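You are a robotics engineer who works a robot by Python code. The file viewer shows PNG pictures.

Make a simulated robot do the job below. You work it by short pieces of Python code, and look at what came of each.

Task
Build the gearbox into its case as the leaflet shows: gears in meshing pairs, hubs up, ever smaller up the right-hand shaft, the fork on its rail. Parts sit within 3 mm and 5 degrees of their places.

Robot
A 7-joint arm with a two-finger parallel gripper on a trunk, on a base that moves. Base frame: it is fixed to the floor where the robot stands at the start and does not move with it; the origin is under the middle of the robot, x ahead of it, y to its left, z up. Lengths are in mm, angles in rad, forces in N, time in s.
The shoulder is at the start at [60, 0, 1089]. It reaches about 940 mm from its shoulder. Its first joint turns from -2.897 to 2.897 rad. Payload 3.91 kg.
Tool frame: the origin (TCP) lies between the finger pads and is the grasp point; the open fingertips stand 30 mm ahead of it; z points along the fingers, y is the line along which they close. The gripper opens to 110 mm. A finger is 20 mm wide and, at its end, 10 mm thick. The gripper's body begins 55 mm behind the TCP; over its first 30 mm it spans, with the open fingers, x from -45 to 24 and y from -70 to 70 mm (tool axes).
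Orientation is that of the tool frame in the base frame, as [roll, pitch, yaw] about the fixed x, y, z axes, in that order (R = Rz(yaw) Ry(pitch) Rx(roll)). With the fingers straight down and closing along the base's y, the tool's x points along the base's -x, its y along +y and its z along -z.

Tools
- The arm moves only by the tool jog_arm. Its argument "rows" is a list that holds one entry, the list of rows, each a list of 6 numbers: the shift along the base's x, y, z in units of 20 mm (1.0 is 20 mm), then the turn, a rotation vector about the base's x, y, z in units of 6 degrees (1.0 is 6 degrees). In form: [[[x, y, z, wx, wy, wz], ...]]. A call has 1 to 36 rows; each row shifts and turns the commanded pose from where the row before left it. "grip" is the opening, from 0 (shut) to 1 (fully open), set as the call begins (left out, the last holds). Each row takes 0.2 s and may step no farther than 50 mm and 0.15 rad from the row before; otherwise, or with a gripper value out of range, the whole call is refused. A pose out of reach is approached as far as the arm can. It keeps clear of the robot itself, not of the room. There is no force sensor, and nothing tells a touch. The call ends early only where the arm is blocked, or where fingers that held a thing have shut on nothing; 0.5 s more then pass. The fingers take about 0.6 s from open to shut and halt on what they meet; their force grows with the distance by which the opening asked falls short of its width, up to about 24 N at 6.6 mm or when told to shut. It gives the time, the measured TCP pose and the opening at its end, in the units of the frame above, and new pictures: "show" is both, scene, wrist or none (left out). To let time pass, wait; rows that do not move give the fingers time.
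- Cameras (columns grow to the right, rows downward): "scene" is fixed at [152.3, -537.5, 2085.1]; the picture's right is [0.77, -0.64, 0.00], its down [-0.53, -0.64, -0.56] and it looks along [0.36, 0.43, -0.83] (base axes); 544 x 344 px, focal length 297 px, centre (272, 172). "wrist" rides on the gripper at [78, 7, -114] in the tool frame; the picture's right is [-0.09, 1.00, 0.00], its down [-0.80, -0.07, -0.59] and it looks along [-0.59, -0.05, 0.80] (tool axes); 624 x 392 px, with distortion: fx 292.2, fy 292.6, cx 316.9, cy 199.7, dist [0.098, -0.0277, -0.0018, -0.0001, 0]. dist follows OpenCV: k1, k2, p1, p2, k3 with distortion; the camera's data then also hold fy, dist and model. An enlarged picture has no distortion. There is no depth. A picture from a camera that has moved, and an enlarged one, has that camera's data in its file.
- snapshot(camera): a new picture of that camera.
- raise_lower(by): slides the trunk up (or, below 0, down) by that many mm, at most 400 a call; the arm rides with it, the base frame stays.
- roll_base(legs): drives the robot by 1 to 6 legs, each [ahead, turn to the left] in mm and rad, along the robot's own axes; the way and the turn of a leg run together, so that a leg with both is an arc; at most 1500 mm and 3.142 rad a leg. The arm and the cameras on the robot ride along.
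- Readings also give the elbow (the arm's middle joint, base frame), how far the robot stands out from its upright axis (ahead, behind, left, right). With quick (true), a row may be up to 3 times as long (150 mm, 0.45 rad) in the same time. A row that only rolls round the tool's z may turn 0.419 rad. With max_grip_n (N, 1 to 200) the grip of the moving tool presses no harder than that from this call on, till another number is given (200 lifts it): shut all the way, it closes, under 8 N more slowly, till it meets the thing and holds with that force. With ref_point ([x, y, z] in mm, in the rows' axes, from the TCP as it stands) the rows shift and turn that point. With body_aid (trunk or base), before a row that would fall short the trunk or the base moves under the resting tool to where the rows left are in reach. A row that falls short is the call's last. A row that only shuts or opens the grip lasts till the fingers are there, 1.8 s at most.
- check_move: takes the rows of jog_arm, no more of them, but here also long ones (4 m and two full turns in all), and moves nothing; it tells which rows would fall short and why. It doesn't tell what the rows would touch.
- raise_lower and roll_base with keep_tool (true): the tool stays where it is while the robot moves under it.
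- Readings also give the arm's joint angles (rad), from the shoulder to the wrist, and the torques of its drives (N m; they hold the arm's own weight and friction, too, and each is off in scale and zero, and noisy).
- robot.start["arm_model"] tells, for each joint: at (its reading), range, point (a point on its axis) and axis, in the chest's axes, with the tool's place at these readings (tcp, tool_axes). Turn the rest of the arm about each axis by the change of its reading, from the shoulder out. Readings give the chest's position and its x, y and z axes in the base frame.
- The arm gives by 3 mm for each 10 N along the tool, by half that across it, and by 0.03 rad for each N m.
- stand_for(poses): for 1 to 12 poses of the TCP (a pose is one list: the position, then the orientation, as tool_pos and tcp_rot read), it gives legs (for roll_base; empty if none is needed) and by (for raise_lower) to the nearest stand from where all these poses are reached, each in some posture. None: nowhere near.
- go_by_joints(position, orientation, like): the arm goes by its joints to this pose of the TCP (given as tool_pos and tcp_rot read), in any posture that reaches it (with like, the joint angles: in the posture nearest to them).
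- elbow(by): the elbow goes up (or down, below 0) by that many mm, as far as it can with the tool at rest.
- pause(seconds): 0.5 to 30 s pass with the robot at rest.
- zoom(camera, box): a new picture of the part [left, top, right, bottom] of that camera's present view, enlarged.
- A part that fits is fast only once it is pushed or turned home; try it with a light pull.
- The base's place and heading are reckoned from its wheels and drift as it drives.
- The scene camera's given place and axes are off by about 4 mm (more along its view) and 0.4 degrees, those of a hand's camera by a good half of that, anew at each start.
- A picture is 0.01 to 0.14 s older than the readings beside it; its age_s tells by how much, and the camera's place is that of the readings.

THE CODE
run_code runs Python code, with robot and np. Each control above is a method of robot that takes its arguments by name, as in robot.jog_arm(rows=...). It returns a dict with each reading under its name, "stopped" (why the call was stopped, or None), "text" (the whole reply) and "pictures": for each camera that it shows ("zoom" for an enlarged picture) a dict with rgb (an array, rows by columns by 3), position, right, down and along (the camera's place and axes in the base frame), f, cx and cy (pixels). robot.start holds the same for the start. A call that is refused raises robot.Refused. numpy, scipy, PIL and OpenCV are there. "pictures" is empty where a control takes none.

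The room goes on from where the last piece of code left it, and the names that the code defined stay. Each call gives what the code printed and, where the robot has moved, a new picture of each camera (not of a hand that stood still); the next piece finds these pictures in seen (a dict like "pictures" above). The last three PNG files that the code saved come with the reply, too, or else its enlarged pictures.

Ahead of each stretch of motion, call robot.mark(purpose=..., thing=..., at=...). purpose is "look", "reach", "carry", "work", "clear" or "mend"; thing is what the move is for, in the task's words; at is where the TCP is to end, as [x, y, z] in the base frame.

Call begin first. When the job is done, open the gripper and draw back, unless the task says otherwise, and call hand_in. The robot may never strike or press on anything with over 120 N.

Request:
begin()

```text
The code runs in /workdir/runs/start0.
clock: 0.0
tool_pos: [456.2, -142.7, 1096.2]
tcp_rot: [3.141, 0.0, -3.142]
width: 110.1
joint angles: [0.326, 0.18, -0.024, 1.955, 0.005, 1.005, -0.353]
joint torques: [-1.09, -15.9, 1.03, -8.01, 0.16, 0.11, 0.12]
elbow: [160.6, -36.2, 1455.6]
trunk travel left (down, up): [-534.0, 76.0]
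robot x, y, heading: [-0.4, 0.9, 0.001]
stands out: [510.0, 250.0, 258.0, 258.0]
chest position: [-0.6, 0.5, 1088.5]
chest axes: [[1.0, 0.0, 0.0], [0.0, 1.0, 0.0], [0.0, 0.0, 1.0]]
at 0 s; pictures: scene, wrist
```

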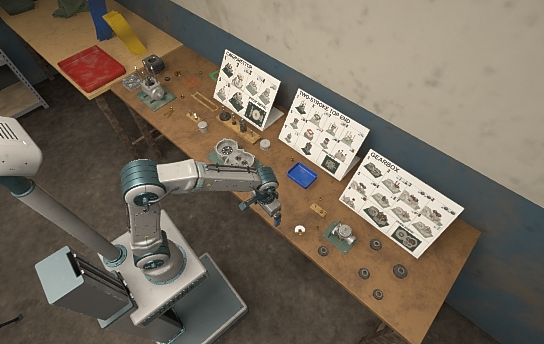

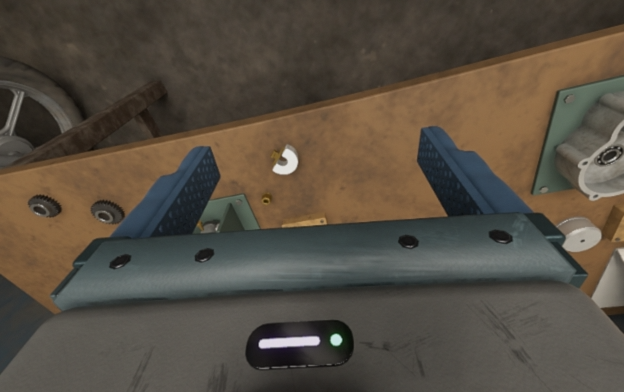

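```python
from PIL import Image
import cv2
print(robot.start.keys())
print(robot.start['arm_model'])
def Z(cam, box, name):
    r = robot.zoom(camera=cam, box=box)
    p = r['pictures']['zoom']
    Image.fromarray(p['rgb']).save(name)
    print(name, p['rgb'].shape, {k:v for k,v in p.items() if k!='rgb'})
    return p
p1=Z('scene',[335,145,470,265],'a.png')
p2=Z('scene',[180,85,290,185],'b.png')
p3=Z('scene',[285,195,425,310],'c.png')
```

```text
dict_keys(['stopped', 'text', 'clock', 'tool_pos', 'tcp_rot', 'width', 'joint angles', 'joint torques', 'elbow', 'trunk travel left (down, up)', 'robot x, y, heading', 'stands out', 'chest position', 'chest axes', 'pictures', 'arm_model'])
{'at': [0.3262, 0.18012, -0.02426, 1.95529, 0.00524, 1.00618, -0.35308], 'range': [[-2.86234, 2.86234], [-1.46608, 2.05949], [-2.56563, 2.56563], [0.03491, 2.56563], [-2.86234, 2.86234], [-2.00713, 2.00713], [-3.00197, 3.00197]], 'point': [[60.0, 0.0, -159.9], [60.0, 0.0, 0.1], [79.3, -6.6, 112.2], [159.4, -34.7, 367.1], [267.2, -74.2, 339.2], [455.9, -143.7, 211.8], [455.9, -143.6, 141.8]], 'axis': [[0.0, 0.0, -1.0], [0.3205, 0.9473, 0.0], [0.1697, -0.0575, 0.9838], [0.343, 0.9393, -0.0043], [0.7928, -0.292, -0.5351], [0.3457, 0.9384, 0.0001], [0.0001, 0.0001, -1.0]], 'slides': [False, False, False, False, False, False, False], 'tcp': [455.9, -143.6, 6.8], 'tool_axes': [[-1.0, 0.0, -0.0001], [0.0, 1.0, 0.0001], [0.0001, 0.0001, -1.0]]}
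a.png (344, 544, 3) {'position': array([ 152.3, -537.5, 2085.1]), 'right': array([ 0.769 , -0.6393,  0.    ]), 'down': array([-0.531 , -0.6388, -0.5567]), 'along': array([ 0.3559,  0.4281, -0.8307]), 'f': 850.5, 'cx': -102.1, 'cy': 77.4, 'age_s': 0.043}
b.png (344, 544, 3) {'position': array([ 152.3, -537.5, 2085.1]), 'right': array([ 0.769 , -0.6393,  0.    ]), 'down': array([-0.531 , -0.6388, -0.5567]), 'along': array([ 0.3559,  0.4281, -0.8307]), 'f': 1020.6, 'cx': 399.3, 'cy': 299.3, 'age_s': 0.043}
c.png (344, 544, 3) {'position': array([ 152.3, -537.5, 2085.1]), 'right': array([ 0.769 , -0.6393,  0.    ]), 'down': array([-0.531 , -0.6388, -0.5567]), 'along': array([ 0.3559,  0.4281, -0.8307]), 'f': 887.5, 'cx': 23.7, 'cy': -68.8, 'age_s': 0.043}
at 0 s; pictures: a.png, b.png, c.png
```

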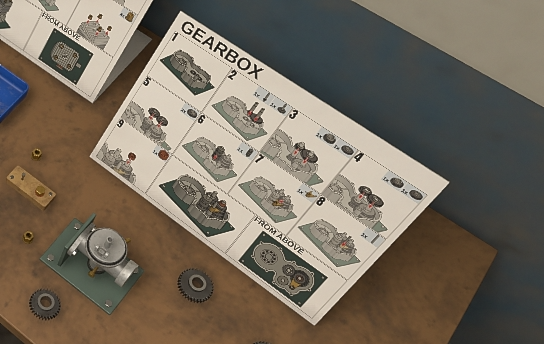

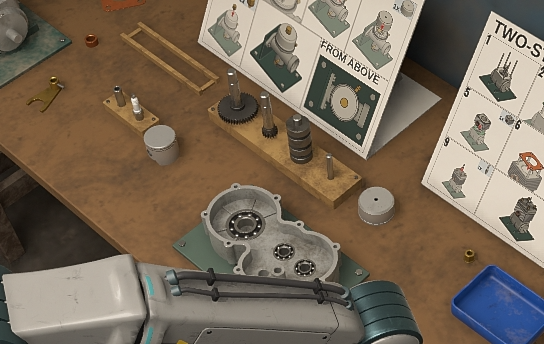

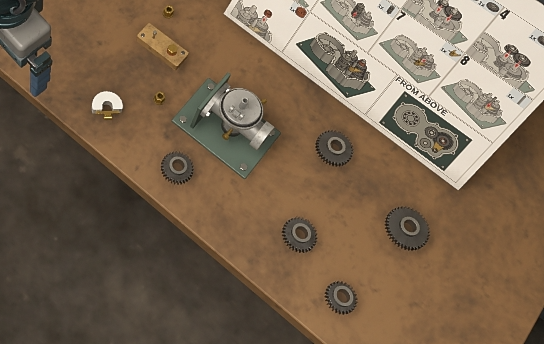

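```python
S0 = robot.start['pictures']['scene']
print({k:v for k,v in S0.items() if k!='rgb'})
def zoomraw(cam, box):
    return robot.zoom(camera=cam, box=[float(b) for b in box])['pictures']['zoom']
def mosaic(box, sc=6, cam='scene', base=None):
    base = base or S0
    l,t,r,b = box
    W=int((r-l)*sc); H=int((b-t)*sc)
    acc=np.zeros((H,W,3)); w=np.zeros((H,W))
    bw,bh=90,56
    xs=np.arange(l,r,bw-6); ys=np.arange(t,b,bh-6)
    f=base['f']*sc; cx=(base['cx']-l)*sc; cy=(base['cy']-t)*sc
    for x in xs:
        for y in ys:
            x0=min(x,544-bw); y0=min(y,344-bh)
            p=zoomraw(cam,[x0,y0,x0+bw,y0+bh])
            s=f/p['f']
            M=np.array([[s,0,cx-s*p['cx']],[0,s,cy-s*p['cy']]])
            im=cv2.warpAffine(p['rgb'].astype(np.float32),M,(W,H),flags=cv2.INTER_CUBIC)
            m=np.zeros(p['rgb'].shape[:2],np.float32); m[3:-3,3:-3]=1
            m=cv2.warpAffine(m,M,(W,H),flags=cv2.INTER_NEAREST)
            acc+=im*m[...,None]; w+=m
    out=np.clip(acc/np.maximum(w,1e-6)[...,None],0,255).astype(np.uint8)
    d={k:base[k] for k in ['position','right','down','along']}
    d.update(rgb=out,f=f,cx=cx,cy=cy)
    return d
ML=mosaic([335,145,470,265])
Image.fromarray(ML['rgb']).resize((1620,1440),Image.LANCZOS).save('a.png')
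p=zoomraw('scene',[335,145,425,201]); print({k:v for k,v in p.items() if k!='rgb'})
```

```text
{'position': array([ 152.3, -537.5, 2085.1]), 'right': array([ 0.769 , -0.6393,  0.    ]), 'down': array([-0.531 , -0.6388, -0.5567]), 'along': array([ 0.3559,  0.4281, -0.8307]), 'f': 296.7, 'cx': 272.0, 'cy': 172.0, 'age_s': 0.043}
{'position': array([ 152.3, -537.5, 2085.1]), 'right': array([ 0.769 , -0.6393,  0.    ]), 'down': array([-0.531 , -0.6388, -0.5567]), 'along': array([ 0.3559,  0.4281, -0.8307]), 'f': 1793.3, 'cx': -380.8, 'cy': 166.0, 'age_s': 0.043}
at 0 s; pictures: a.png
```

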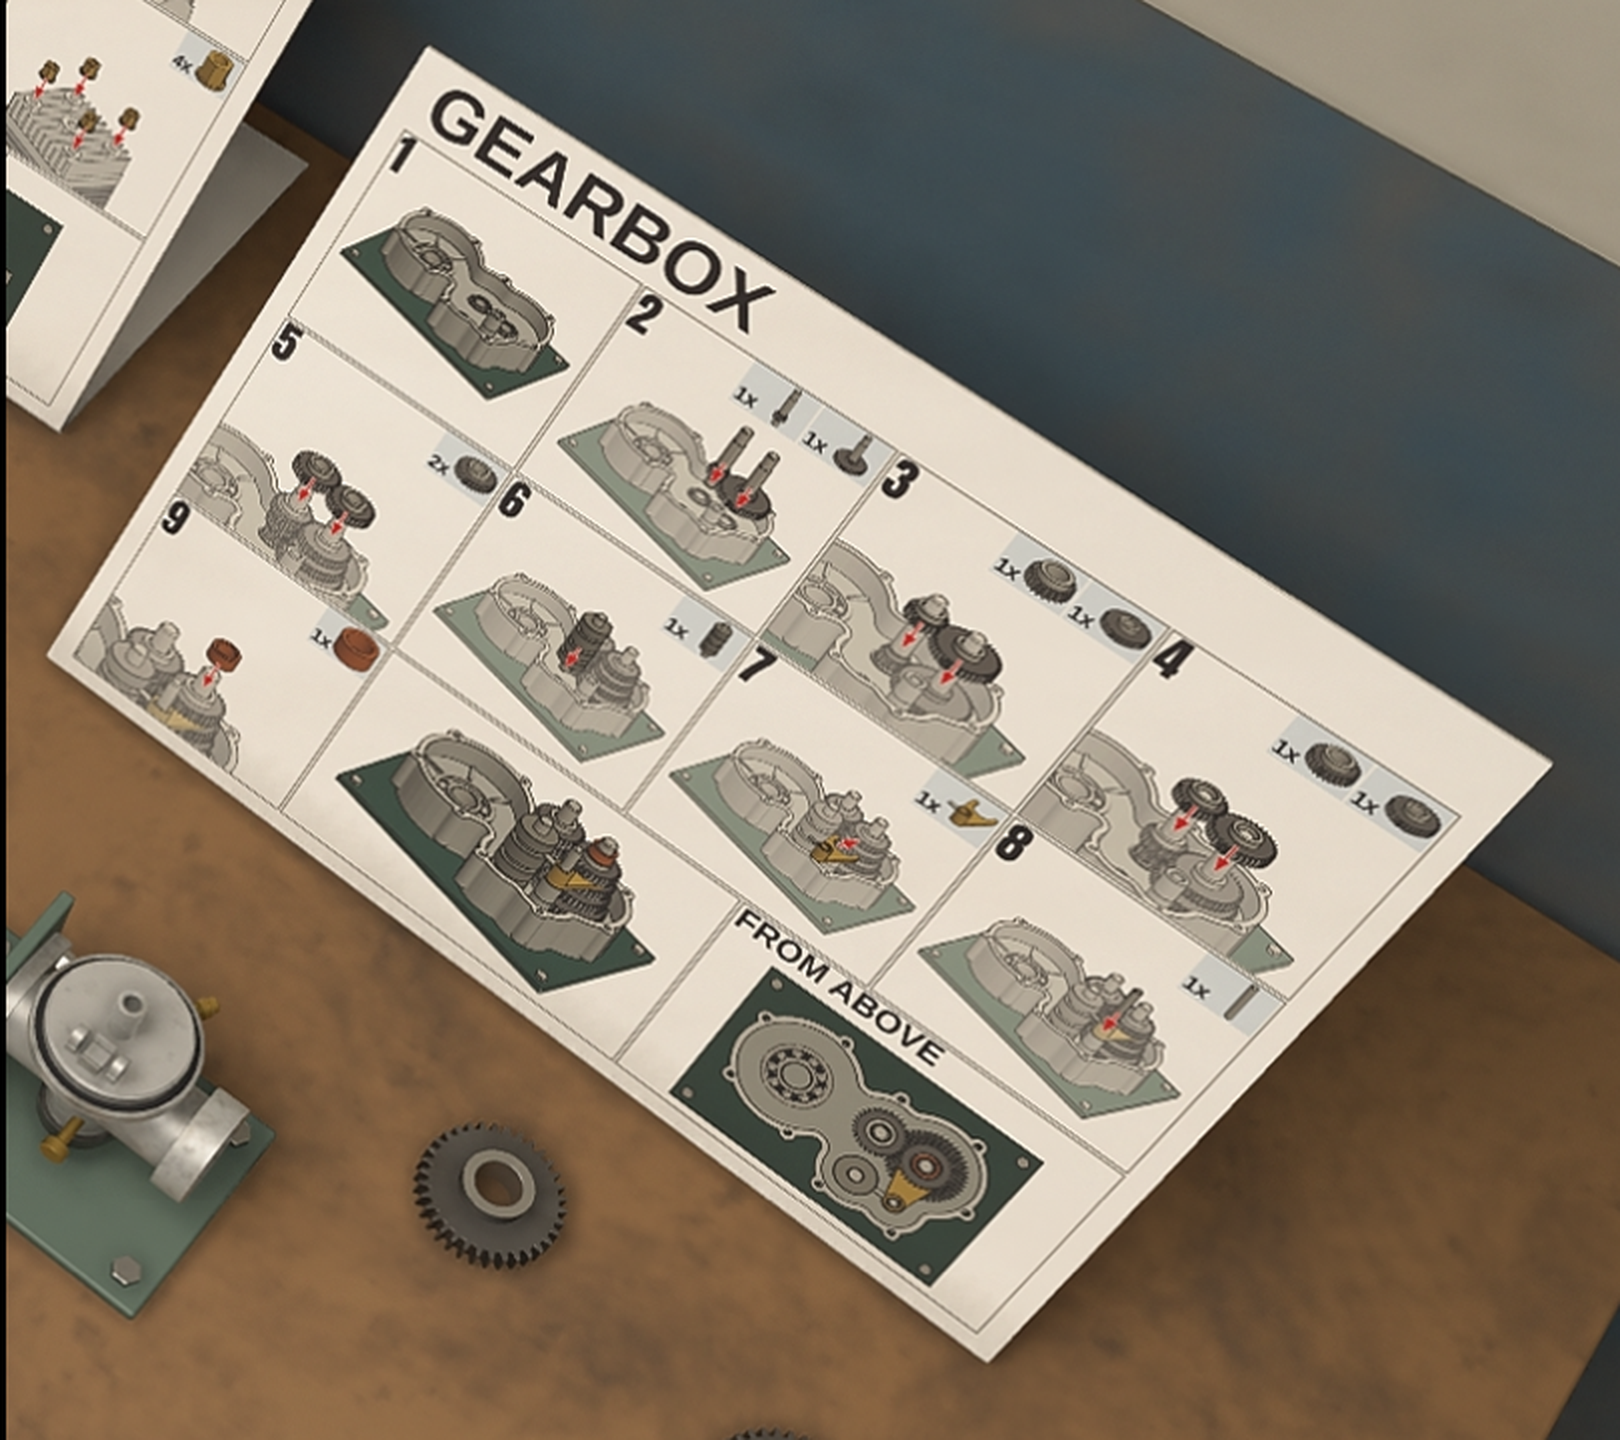

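```python
src=np.float32([[428,45],[1553,763],[990,1362],[47,655]])/2
dst=np.float32([[0,0],[2000,0],[2000,1414],[0,1414]])
Hm=cv2.getPerspectiveTransform(src,dst)
Lf=cv2.warpPerspective(ML['rgb'],Hm,(2000,1414),flags=cv2.INTER_LANCZOS4)
Image.fromarray(Lf).save('a.png')
MA=mosaic([110,45,290,185])
Image.fromarray(MA['rgb']).resize((1620,1260),Image.LANCZOS).save('b.png')
MB=mosaic([255,150,435,320])
Image.fromarray(MB['rgb']).resize((1620,1530),Image.LANCZOS).save('c.png')
```

```text
at 0 s; pictures: a.png, b.png, c.png
```

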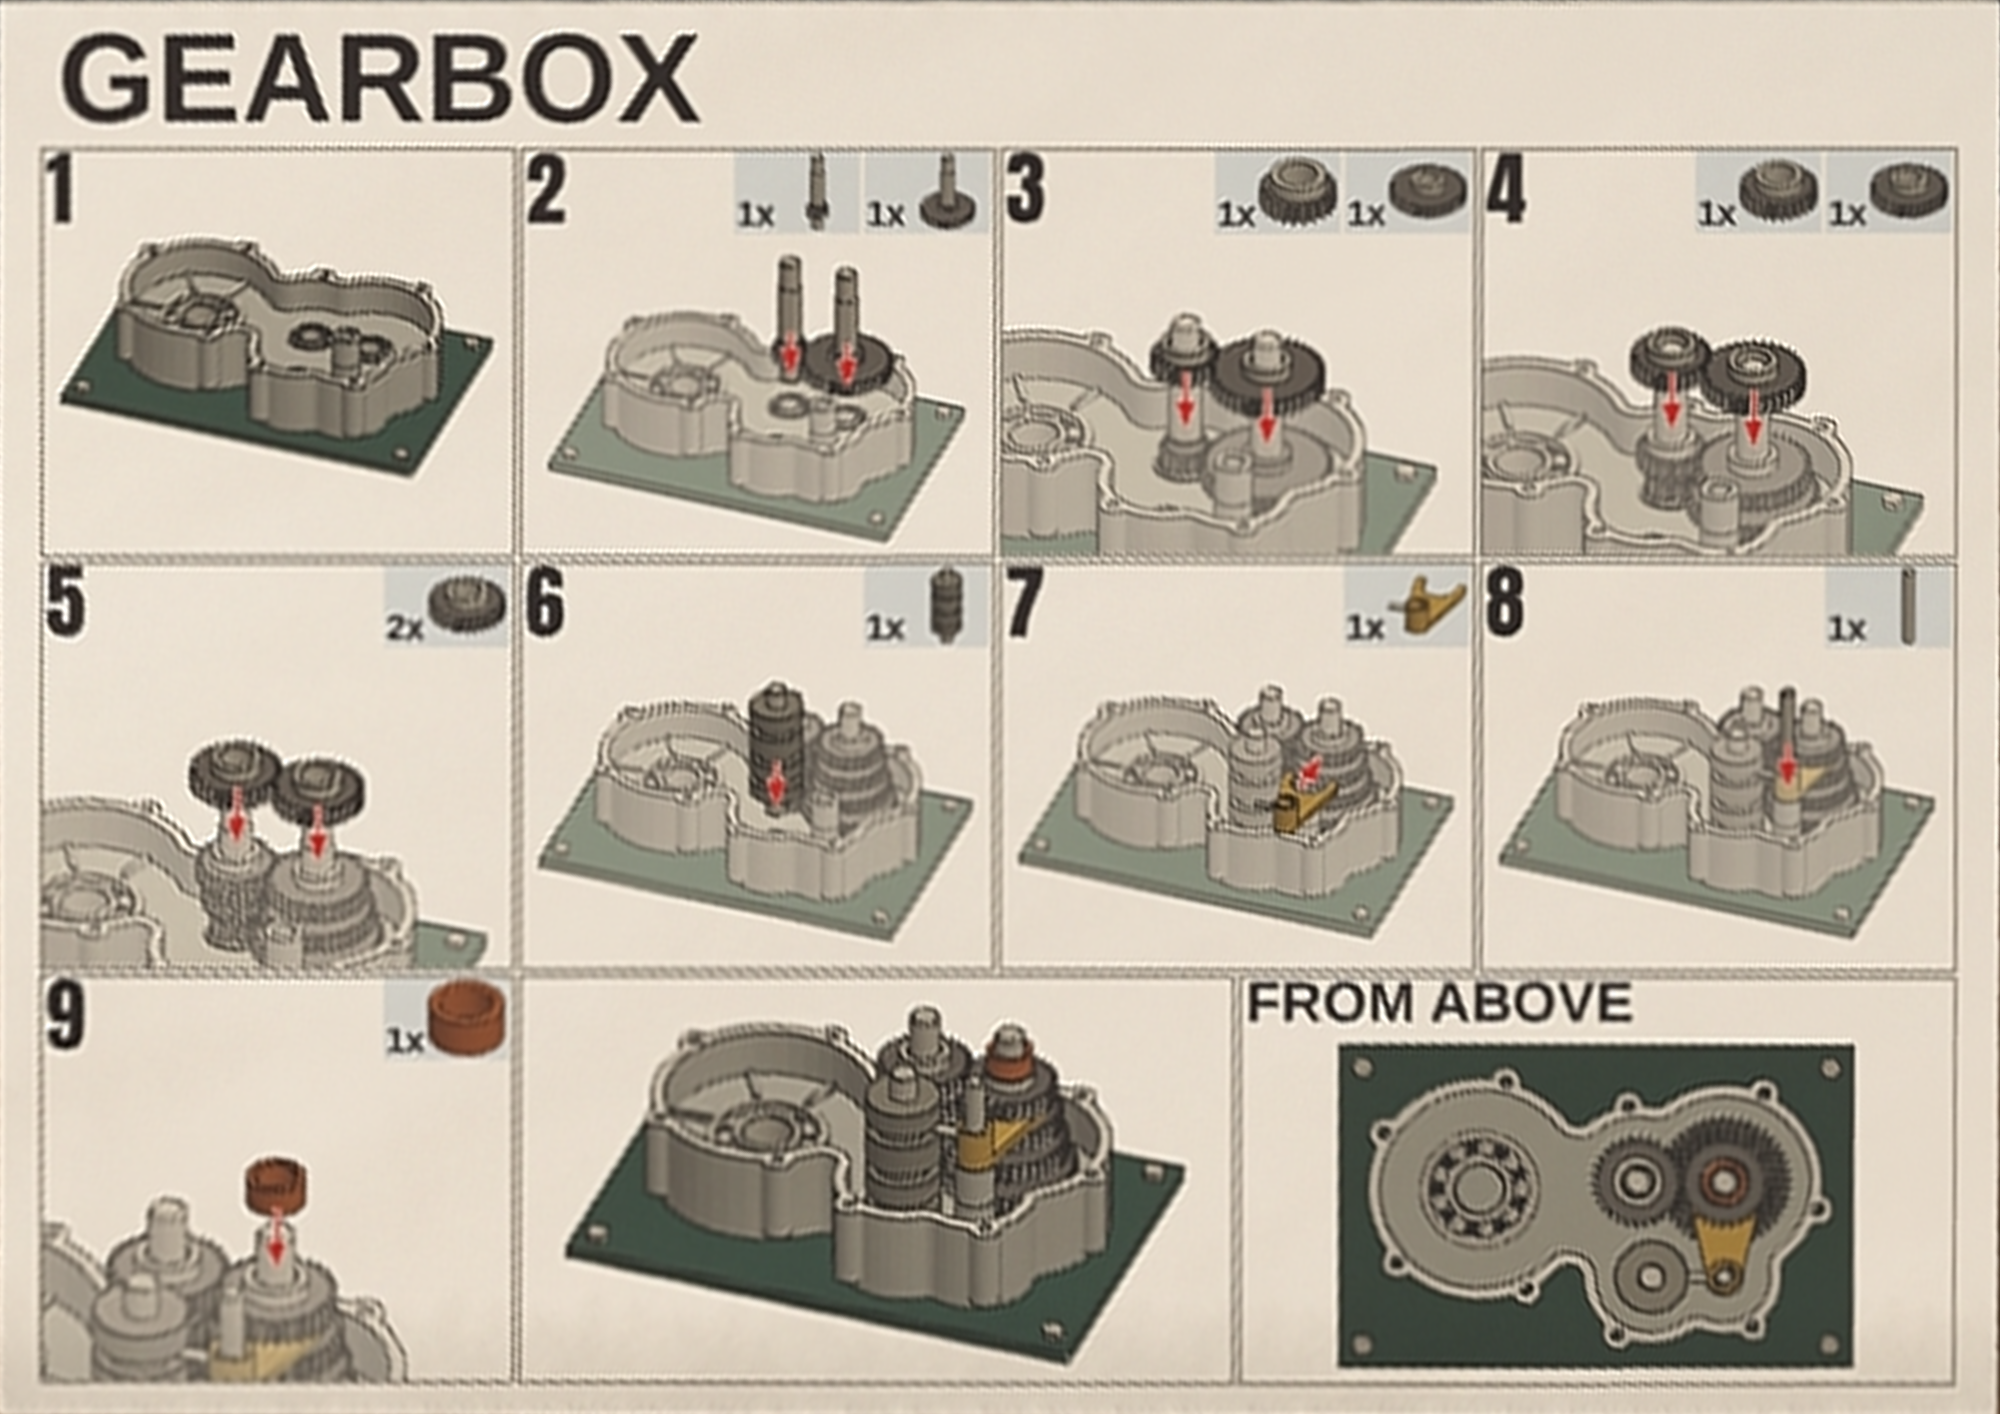

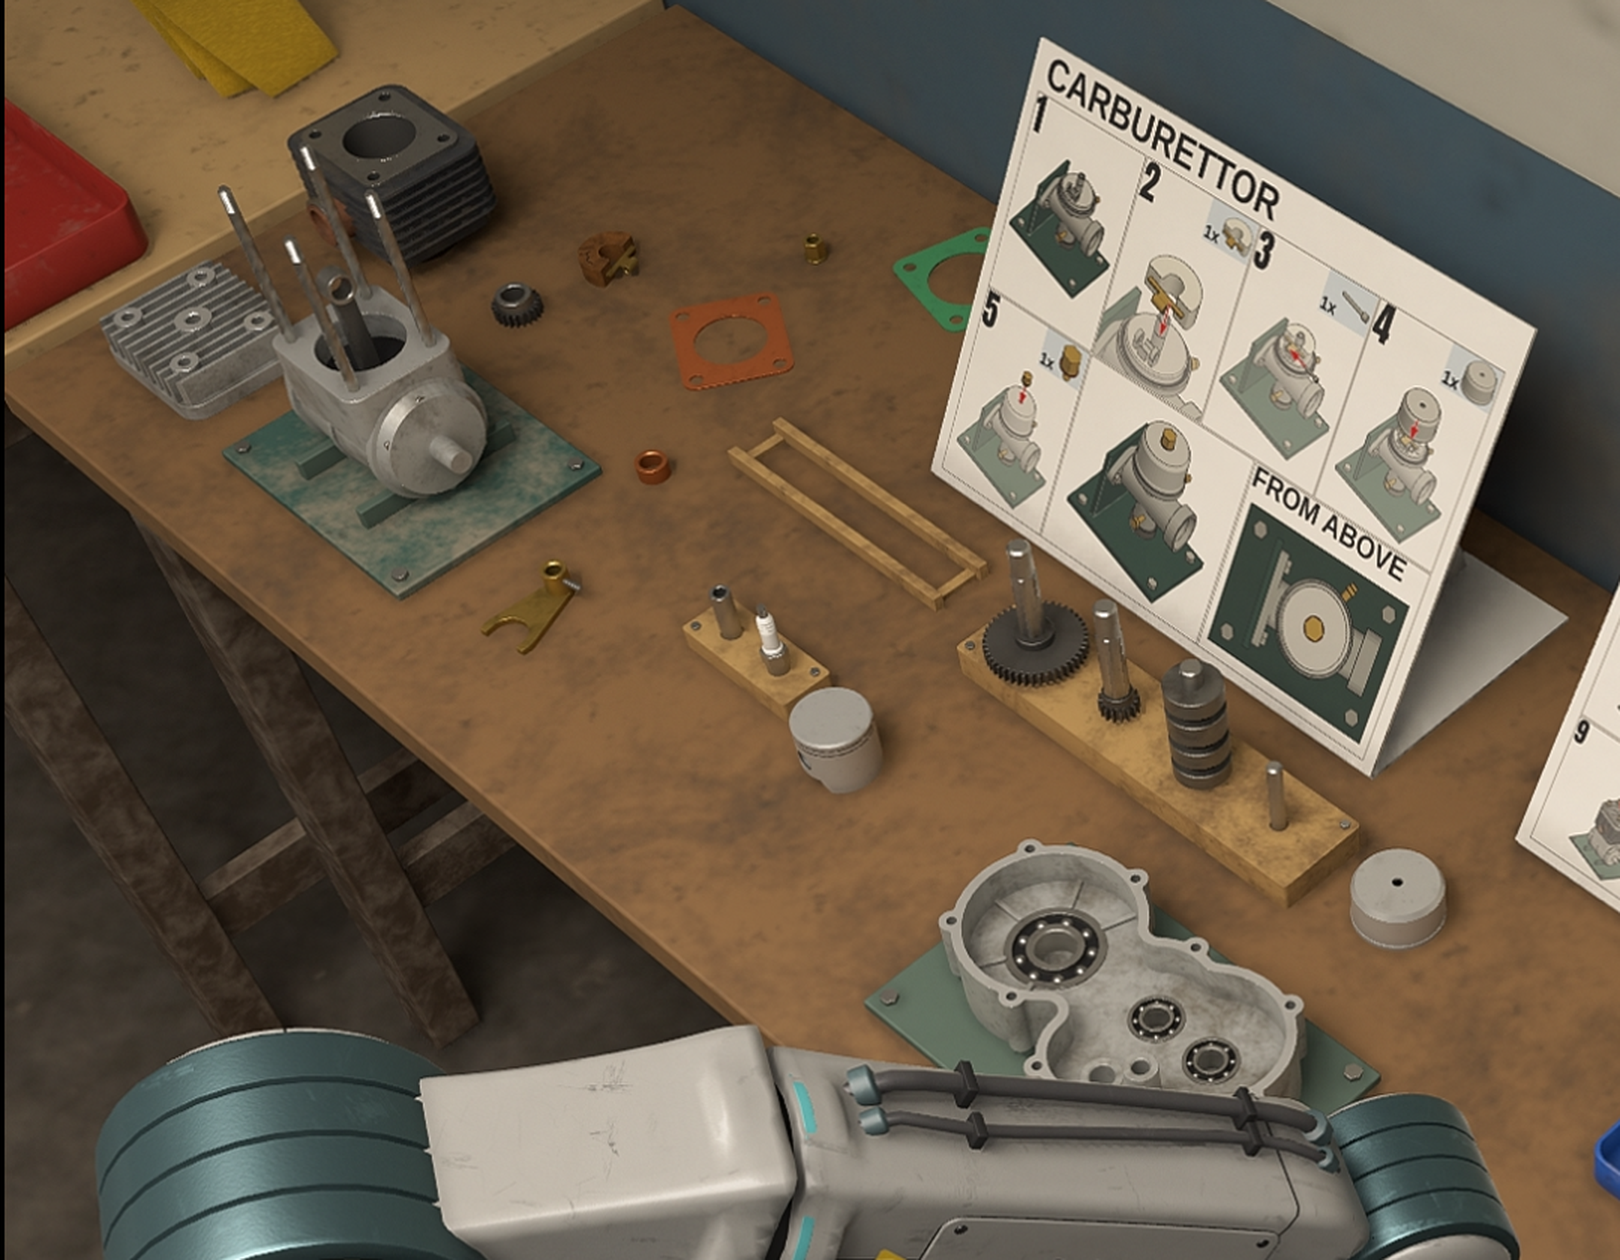

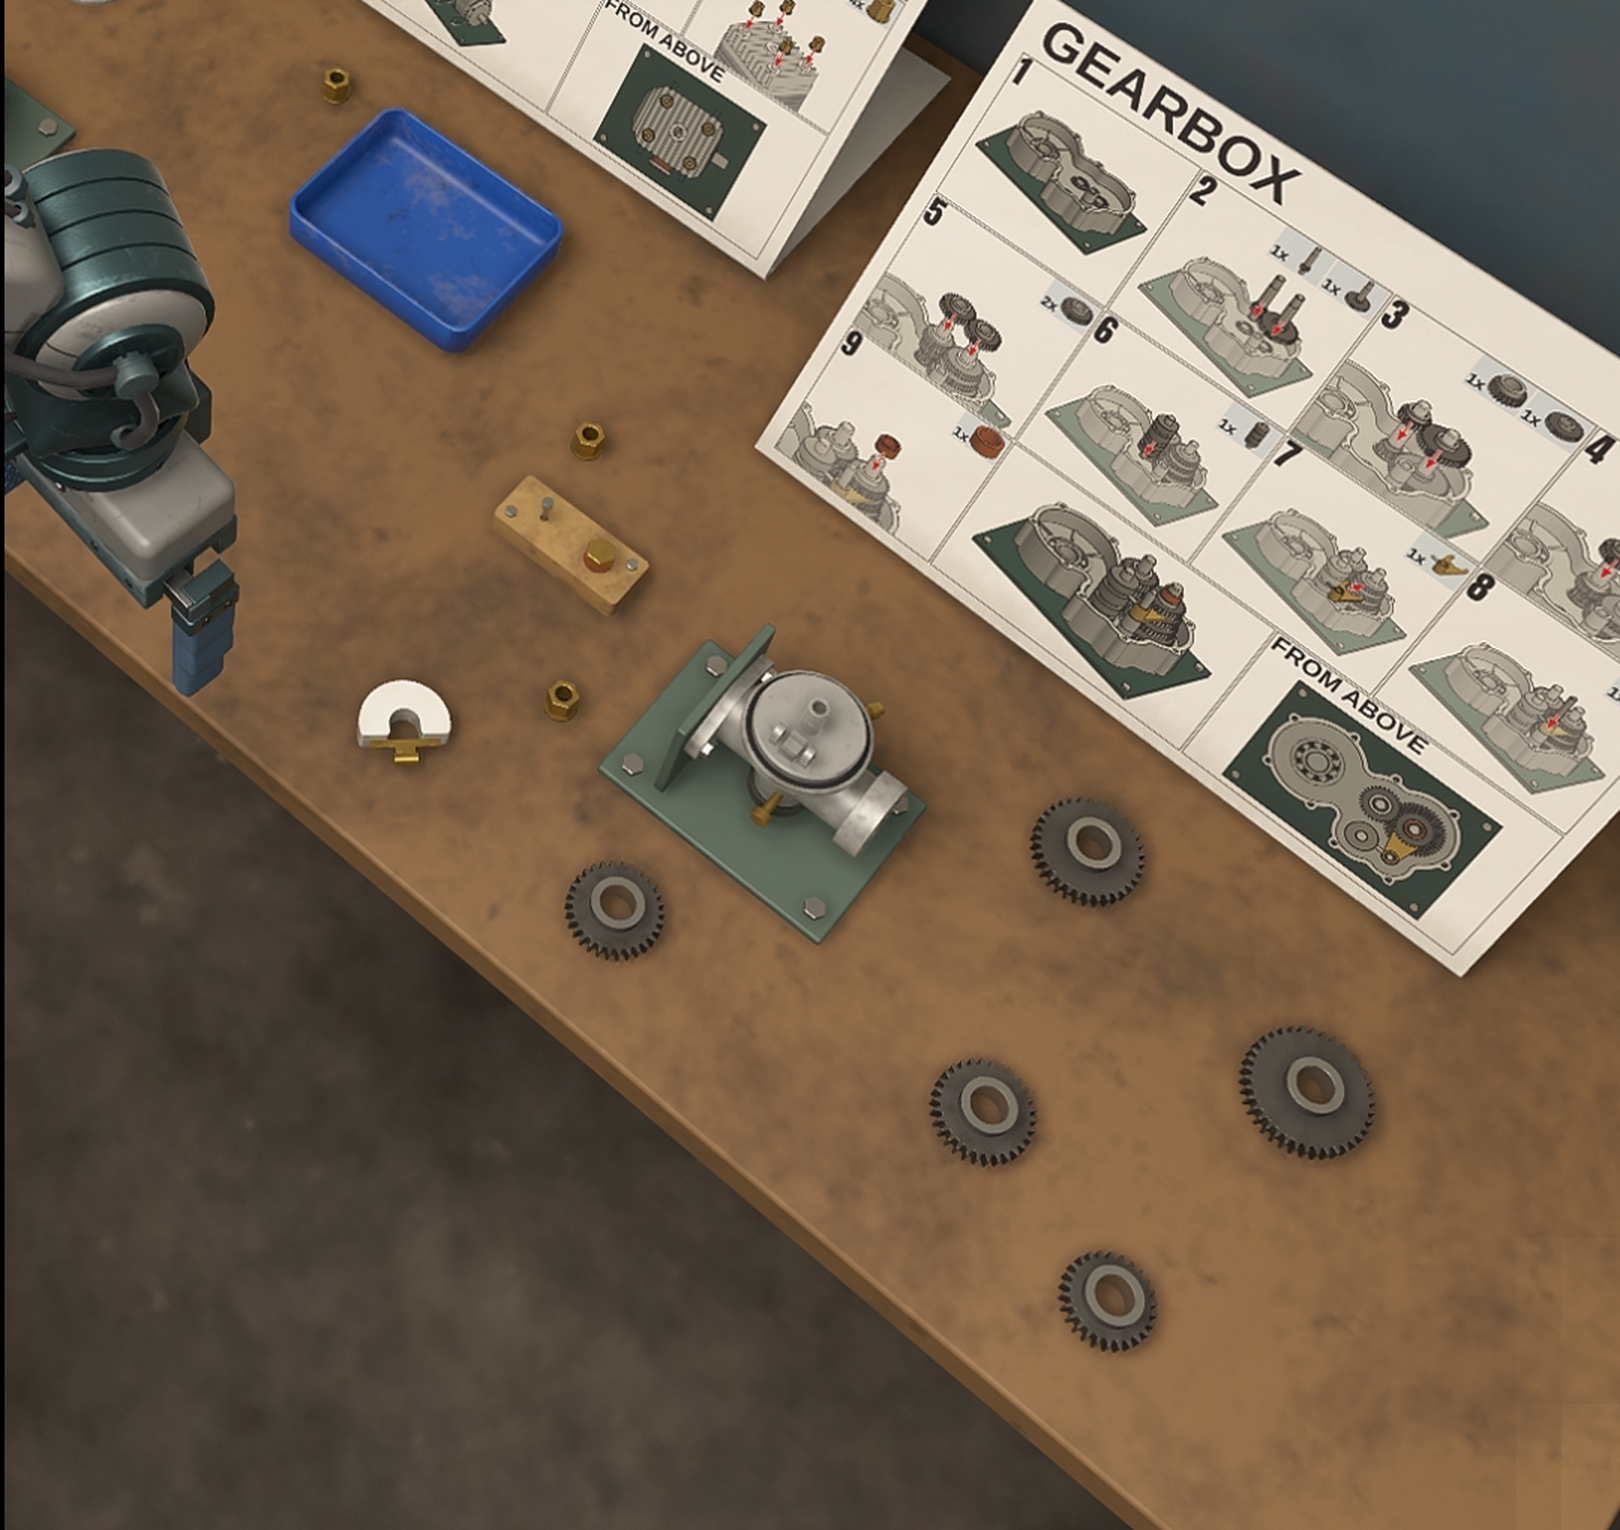

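```python
W0=robot.start['pictures']['wrist']
print({k:v for k,v in W0.items() if k!='rgb'})
def meta(p): return {k:(np.round(v,4) if not isinstance(v,str) else v) for k,v in p.items() if k!='rgb'}
def save(p,name,s=1):
    im=Image.fromarray(p['rgb'] if isinstance(p,dict) else p)
    if s!=1: im=im.resize((int(im.width*s),int(im.height*s)),Image.LANCZOS)
    im.save(name)
wa=zoomraw('wrist',[20,170,135,242]); print(meta(wa)); save(wa,'a.png',2)
wb=zoomraw('wrist',[200,135,345,226]); print(meta(wb)); save(wb,'b.png',2)
wc=zoomraw('wrist',[420,75,624,205]); print(meta(wc)); save(wc,'c.png',2)
```

```text
{'position': array([ 379.6, -137.6, 1209.5]), 'right': array([8.790e-02, 9.961e-01, 4.000e-04]), 'down': array([ 0.8011, -0.071 ,  0.5944]), 'along': array([ 0.5921, -0.052 , -0.8042]), 'f': 292.2, 'cx': 316.9, 'cy': 199.7, 'fy': 292.6, 'dist': array([ 0.098 , -0.0277, -0.0018, -0.0001,  0.    ]), 'model': 'radial', 'age_s': 0.021}
{'position': array([ 379.6, -137.6, 1209.5]), 'right': array([8.790e-02, 9.961e-01, 4.000e-04]), 'down': array([ 0.8011, -0.071 ,  0.5944]), 'along': array([ 0.5921, -0.052 , -0.8042]), 'f': np.float64(1630.4), 'cx': np.float64(1579.7), 'cy': np.float64(158.8), 'age_s': np.float64(0.021)}
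{'position': array([ 379.6, -137.6, 1209.5]), 'right': array([8.790e-02, 9.961e-01, 4.000e-04]), 'down': array([ 0.8011, -0.071 ,  0.5944]), 'along': array([ 0.5921, -0.052 , -0.8042]), 'f': np.float64(1256.0), 'cx': np.float64(498.9), 'cy': np.float64(275.7), 'age_s': np.float64(0.021)}
{'position': array([ 379.6, -137.6, 1209.5]), 'right': array([8.790e-02, 9.961e-01, 4.000e-04]), 'down': array([ 0.8011, -0.071 ,  0.5944]), 'along': array([ 0.5921, -0.052 , -0.8042]), 'f': np.float64(897.1), 'cx': np.float64(-283.2), 'cy': np.float64(371.6), 'age_s': np.float64(0.021)}
at 0 s; pictures: a.png, b.png, c.png
```

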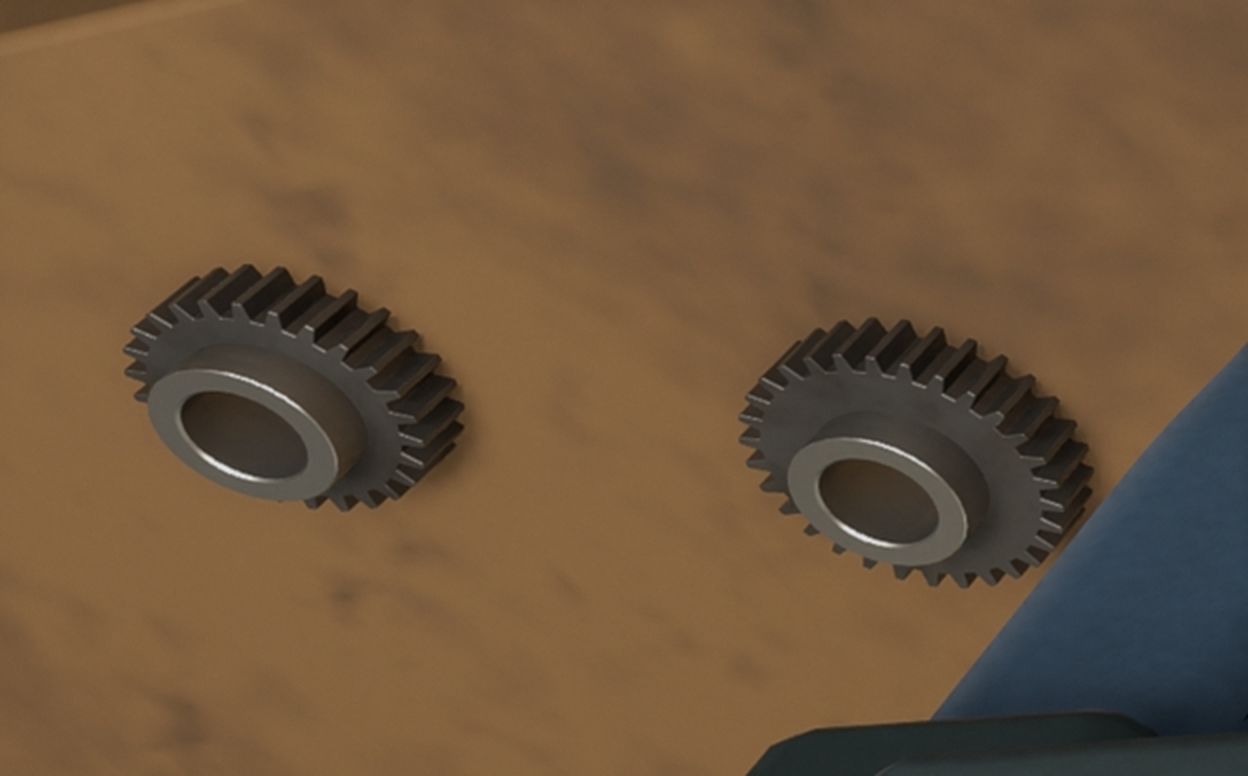

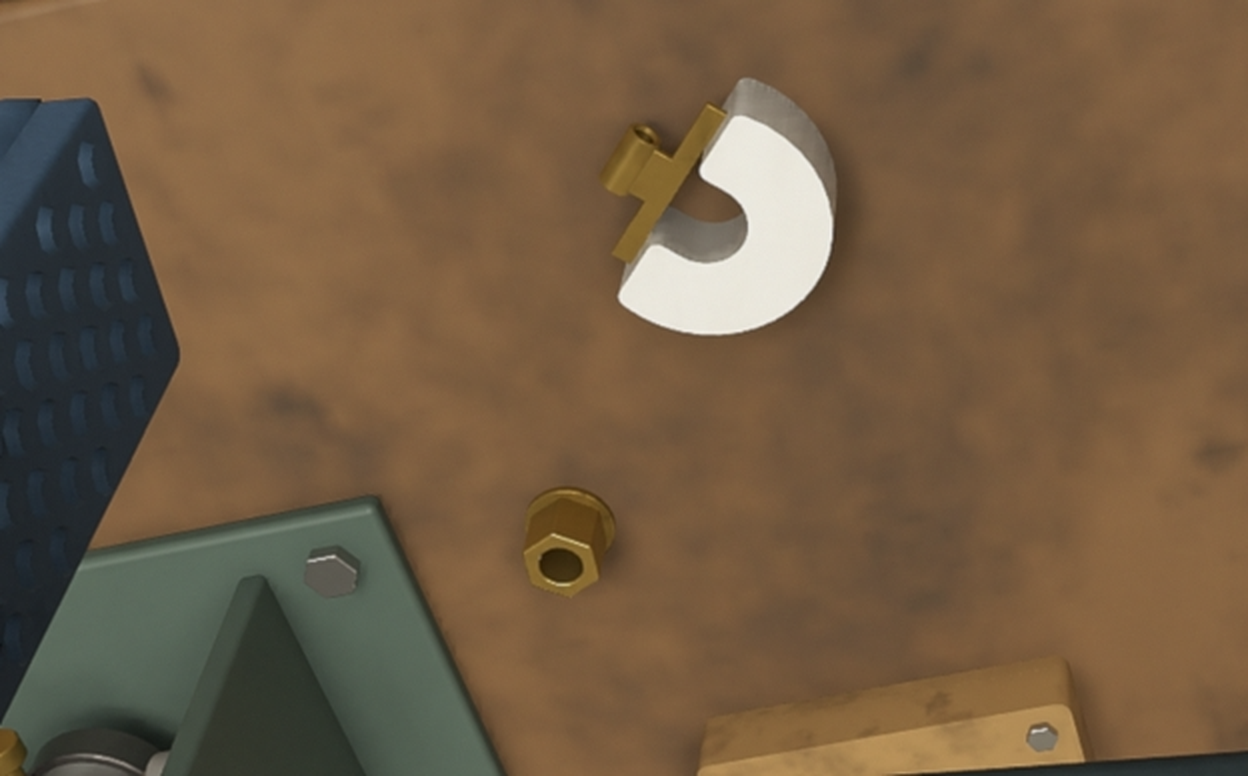

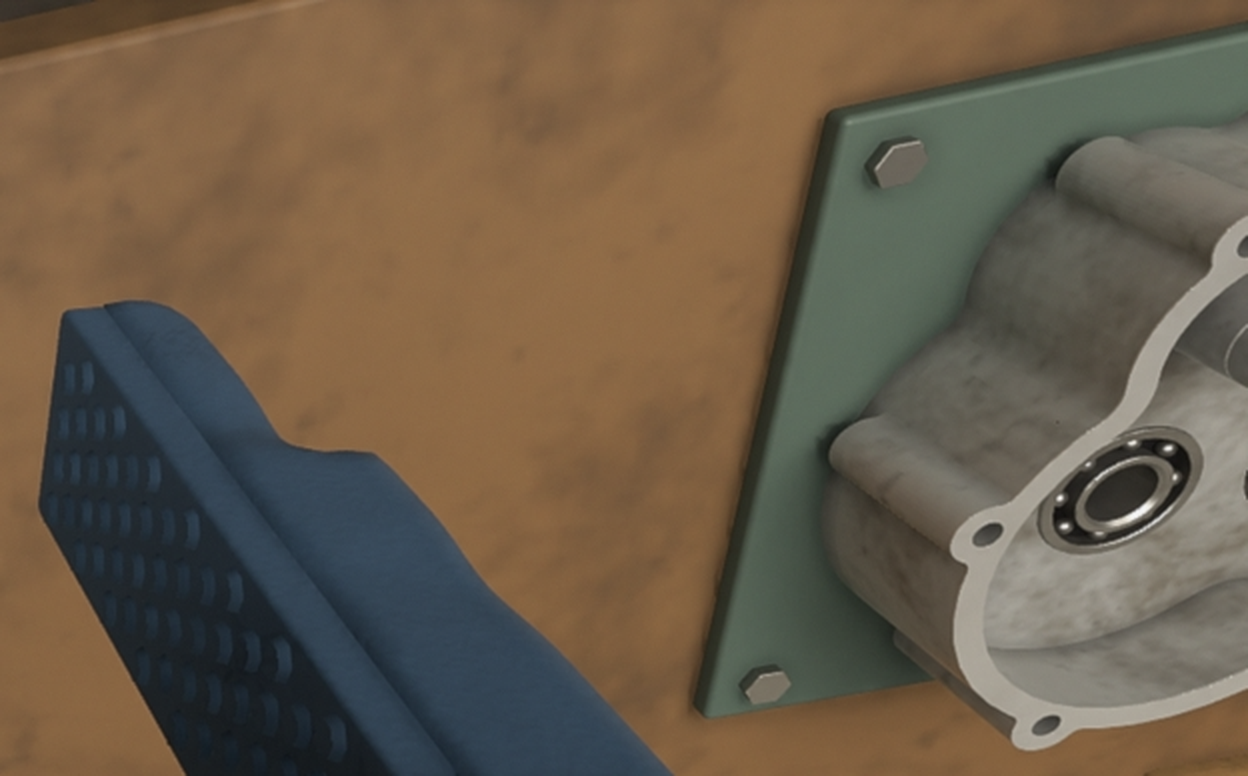

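```python
from scipy.spatial.transform import Rotation as Rot
from scipy.optimize import least_squares
np.set_printoptions(precision=2,suppress=True,linewidth=160)
def ray(p,u,v,s=1):
    u=u/s; v=v/s
    if 'dist' in p:
        K=np.array([[p['f'],0,p['cx']],[0,p['fy'],p['cy']],[0,0,1]])
        x,y=cv2.undistortPoints(np.array([[[u,v]]],float),K,np.array(p['dist']))[0,0]
    else:
        x=(u-p['cx'])/p['f']; y=(v-p['cy'])/p['f']
    d=np.array(p['along'])+x*np.array(p['right'])+y*np.array(p['down'])
    return np.array(p['position'],float), d/np.linalg.norm(d)
def onz(p,u,v,z,s=1):
    o,d=ray(p,u,v,s); return o+d*(z-o[2])/d[2]
def proj(p,X,s=1):
    X=np.asarray(X,float)-p['position']
    z=X@p['along']; x=X@p['right']/z; y=X@p['down']/z
    if 'dist' in p:
        k1,k2,p1,p2,k3=p['dist']; r2=x*x+y*y; k=1+k1*r2+k2*r2*r2
        x,y=x*k+2*p1*x*y+p2*(r2+2*x*x), y*k+p1*(r2+2*y*y)+2*p2*x*y
        return np.stack([x*p['f']+p['cx'],y*p['fy']+p['cy']],-1)*s
    return np.stack([x*p['f']+p['cx'],y*p['f']+p['cy']],-1)*s
def tri(*rays):
    A=np.zeros((3,3)); b=np.zeros(3)
    for o,d in rays:
        M=np.eye(3)-np.outer(d,d); A+=M; b+=M@o
    X=np.linalg.solve(A,b)
    return X,[round(float(np.linalg.norm(np.cross(X-o,d))),2) for o,d in rays]
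pairs={'g26':(ray(wa,243,436,2),ray(MB,1114,1295,1.5)),
'g30b':(ray(wa,878,500,2),ray(MB,989,1104,1.5)),
'nut':(ray(wb,561,565,2),ray(MB,563,693,1.5)),
'cbolt':(ray(wb,331,575,2),ray(MB,632,763,1.5)),
'wbolt':(ray(wb,1042,738,2),ray(MB,510,511,1.5)),
'casebolt':(ray(wc,768,686,2),ray(MA,1354,1072,1.5)),
'bearR':(ray(wc,1122,492,2),ray(MA,1211,1059,1.5)),
'lug':(ray(wc,1046,725,2),ray(MA,1291,1004,1.5))}
for k,v in pairs.items(): print(k,tri(*v))
```

```text
g26 (array([ 651.33, -614.36,  814.43]), [1.78, 1.78])
g30b (array([ 672.72, -523.11,  814.52]), [1.36, 1.36])
nut (array([ 664.17, -249.11,  815.29]), [1.34, 1.34])
cbolt (array([ 666.91, -296.95,  809.11]), [1.44, 1.44])
wbolt (array([ 712.74, -158.68,  820.58]), [1.13, 1.13])
casebolt (array([681.29, 192.92, 816.43]), [0.41, 0.41])
bearR (array([617.29, 242.77, 833.33]), [1.15, 1.15])
lug (array([665.99, 228.5 , 858.93]), [0.98, 0.98])
at 0 s; pictures: none, as the robot has not moved
```

```python
def ortho(p,z,x0,x1,y0,y1,res=1.0,grid=50):
    # image: up = +x, left = +y
    ys=np.arange(y1,y0,-res); xs=np.arange(x1,x0,-res)
    Y,X=np.meshgrid(ys,xs)
    P=np.stack([X,Y,np.full_like(X,z)],-1)
    uv=proj(p,P).astype(np.float32)-0.5
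    im=cv2.remap(p['rgb'],uv[...,0],uv[...,1],cv2.INTER_CUBIC)
    if grid:
        ov=im.copy()
        for x in np.arange(np.ceil(x0/grid)*grid,x1,grid):
            r=int(round((x1-x)/res)); cv2.line(ov,(0,r),(im.shape[1],r),(0,255,255),1)
        for y in np.arange(np.ceil(y0/grid)*grid,y1,grid):
            c=int(round((y1-y)/res)); cv2.line(ov,(c,0),(c,im.shape[0]),(0,255,255),1)
        im=cv2.addWeighted(im,0.75,ov,0.25,0)
        for x in np.arange(np.ceil(x0/grid)*grid,x1,grid):
            cv2.putText(im,str(int(x)),(2,int(round((x1-x)/res))-2),0,0.4,(255,255,255),1)
        for y in np.arange(np.ceil(y0/grid)*grid,y1,grid):
            cv2.putText(im,str(int(y)),(int(round((y1-y)/res))+2,12),0,0.4,(255,255,255),1)
    return im
MF=mosaic([100,40,490,340],sc=5)
save(ortho(MF,800,250,1150,-900,1100,1.0,100),'a.png')
pts={'g22':(MA,515,295,818),'bush':(MA,653,459,812),'forkboss':(MA,555,569,820),'bearL':(MA,1157,1018,830),'bearR':(MA,1211,1059,830),
'bigbear':(MA,1056,947,830),'railbase':(MA,1278,825,825),'drumbase':(MA,1203,765,825),
'gA':(MB,617,902,815),'gB':(MB,989,1104,815),'gC':(MB,1114,1295,815),'gD':(MB,1093,841,815),'gE':(MB,1316,1084,815)}
for k,(m,u,v,z) in pts.items(): print(k,onz(m,u,v,z,1.5))
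```

```text
g22 [ 642.47 1122.6   818.  ]
bush [633.51 913.87 812.  ]
forkboss [525.93 853.16 820.  ]
bearL [611.   289.31 830.  ]
bearR [617.6  245.53 830.  ]
bigbear [595.82 370.22 830.  ]
railbase [757.78 364.66 825.  ]
drumbase [751.65 433.81 825.  ]
gA [ 606.47 -344.41  815.  ]
gB [ 671.13 -523.53  815.  ]
gC [ 649.25 -614.71  815.  ]
gD [ 808.89 -472.69  815.  ]
gE [ 796.02 -615.41  815.  ]
at 0 s; pictures: a.png
```

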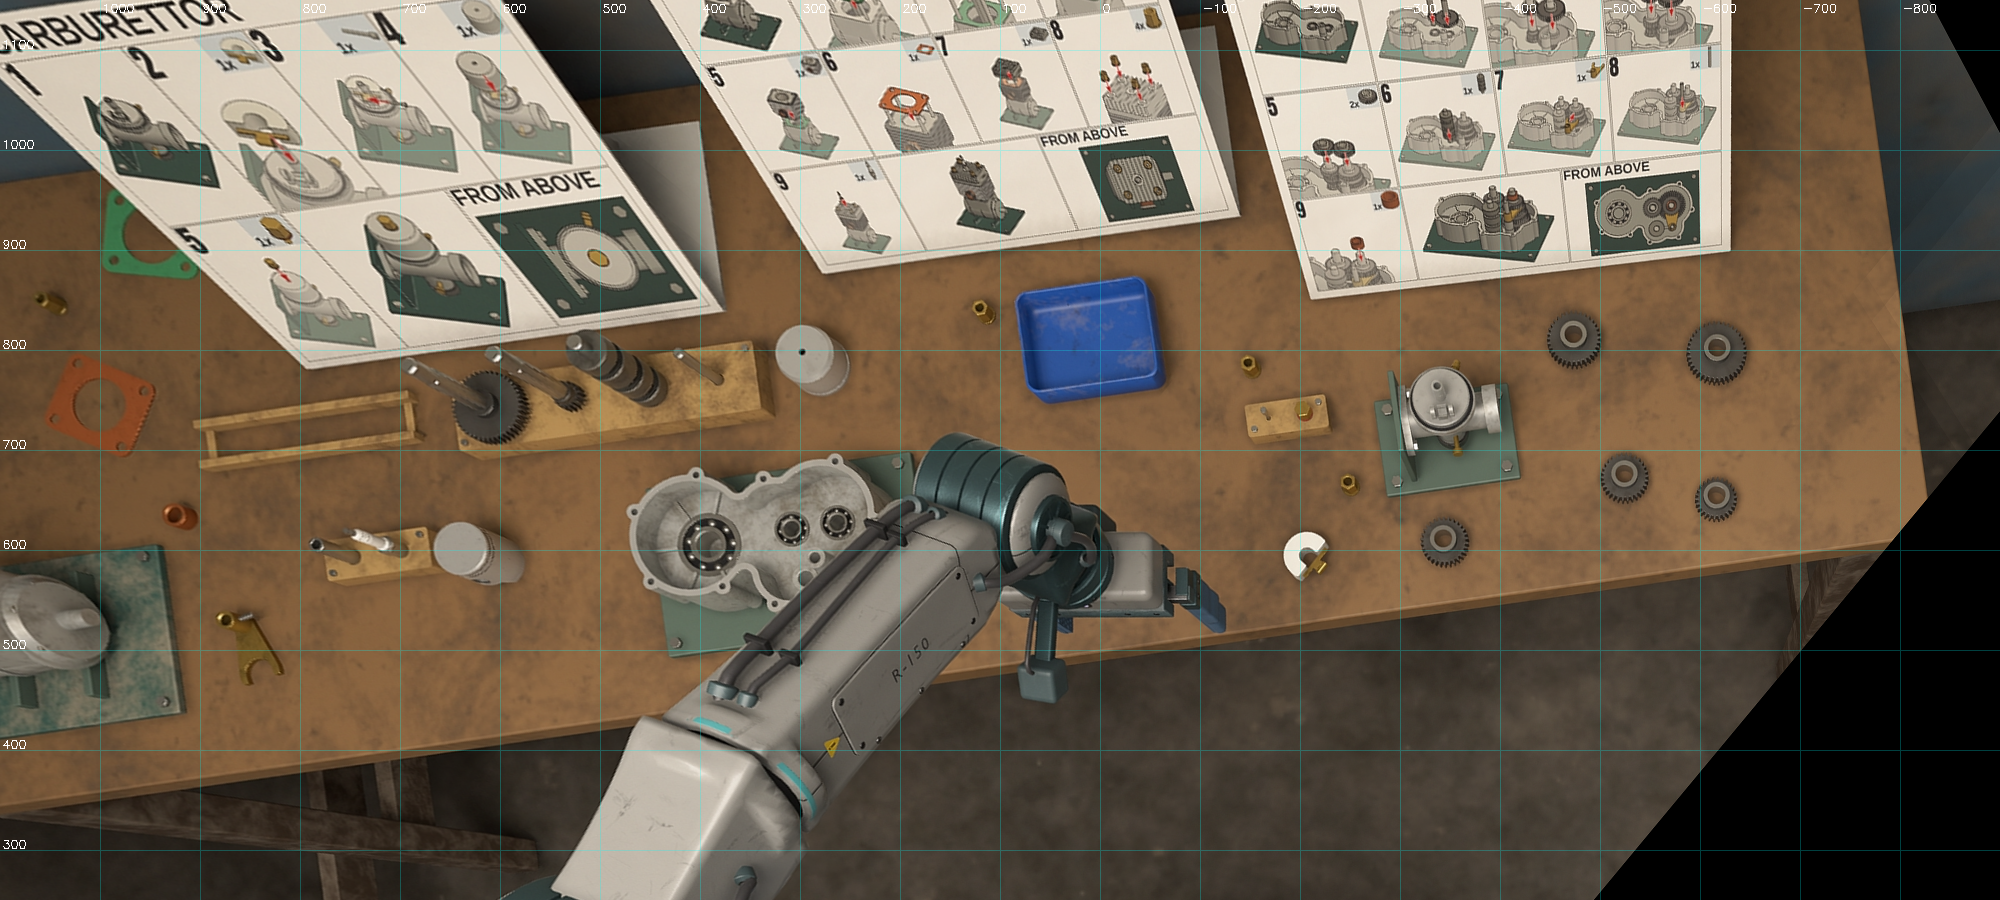

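```python
MR=mosaic([0,90,300,344],sc=5); save(MR,'a.png')
MT=mosaic([330,250,480,344],sc=6); save(MT,'b.png')
wd=zoomraw('wrist',[0,40,240,190]); save(wd,'c.png',2)
print(robot.start['text'])
```

```text
clock: 0.0
tool_pos: [456.2, -142.7, 1096.2]
tcp_rot: [3.141, 0.0, -3.142]
width: 110.1
joint angles: [0.326, 0.18, -0.024, 1.955, 0.005, 1.005, -0.353]
joint torques: [-1.09, -15.9, 1.03, -8.01, 0.16, 0.11, 0.12]
elbow: [160.6, -36.2, 1455.6]
trunk travel left (down, up): [-534.0, 76.0]
robot x, y, heading: [-0.4, 0.9, 0.001]
stands out: [510.0, 250.0, 258.0, 258.0]
chest position: [-0.6, 0.5, 1088.5]
chest axes: [[1.0, 0.0, 0.0], [0.0, 1.0, 0.0], [0.0, 0.0, 1.0]]
at 0 s; pictures: a.png, b.png, c.png
```

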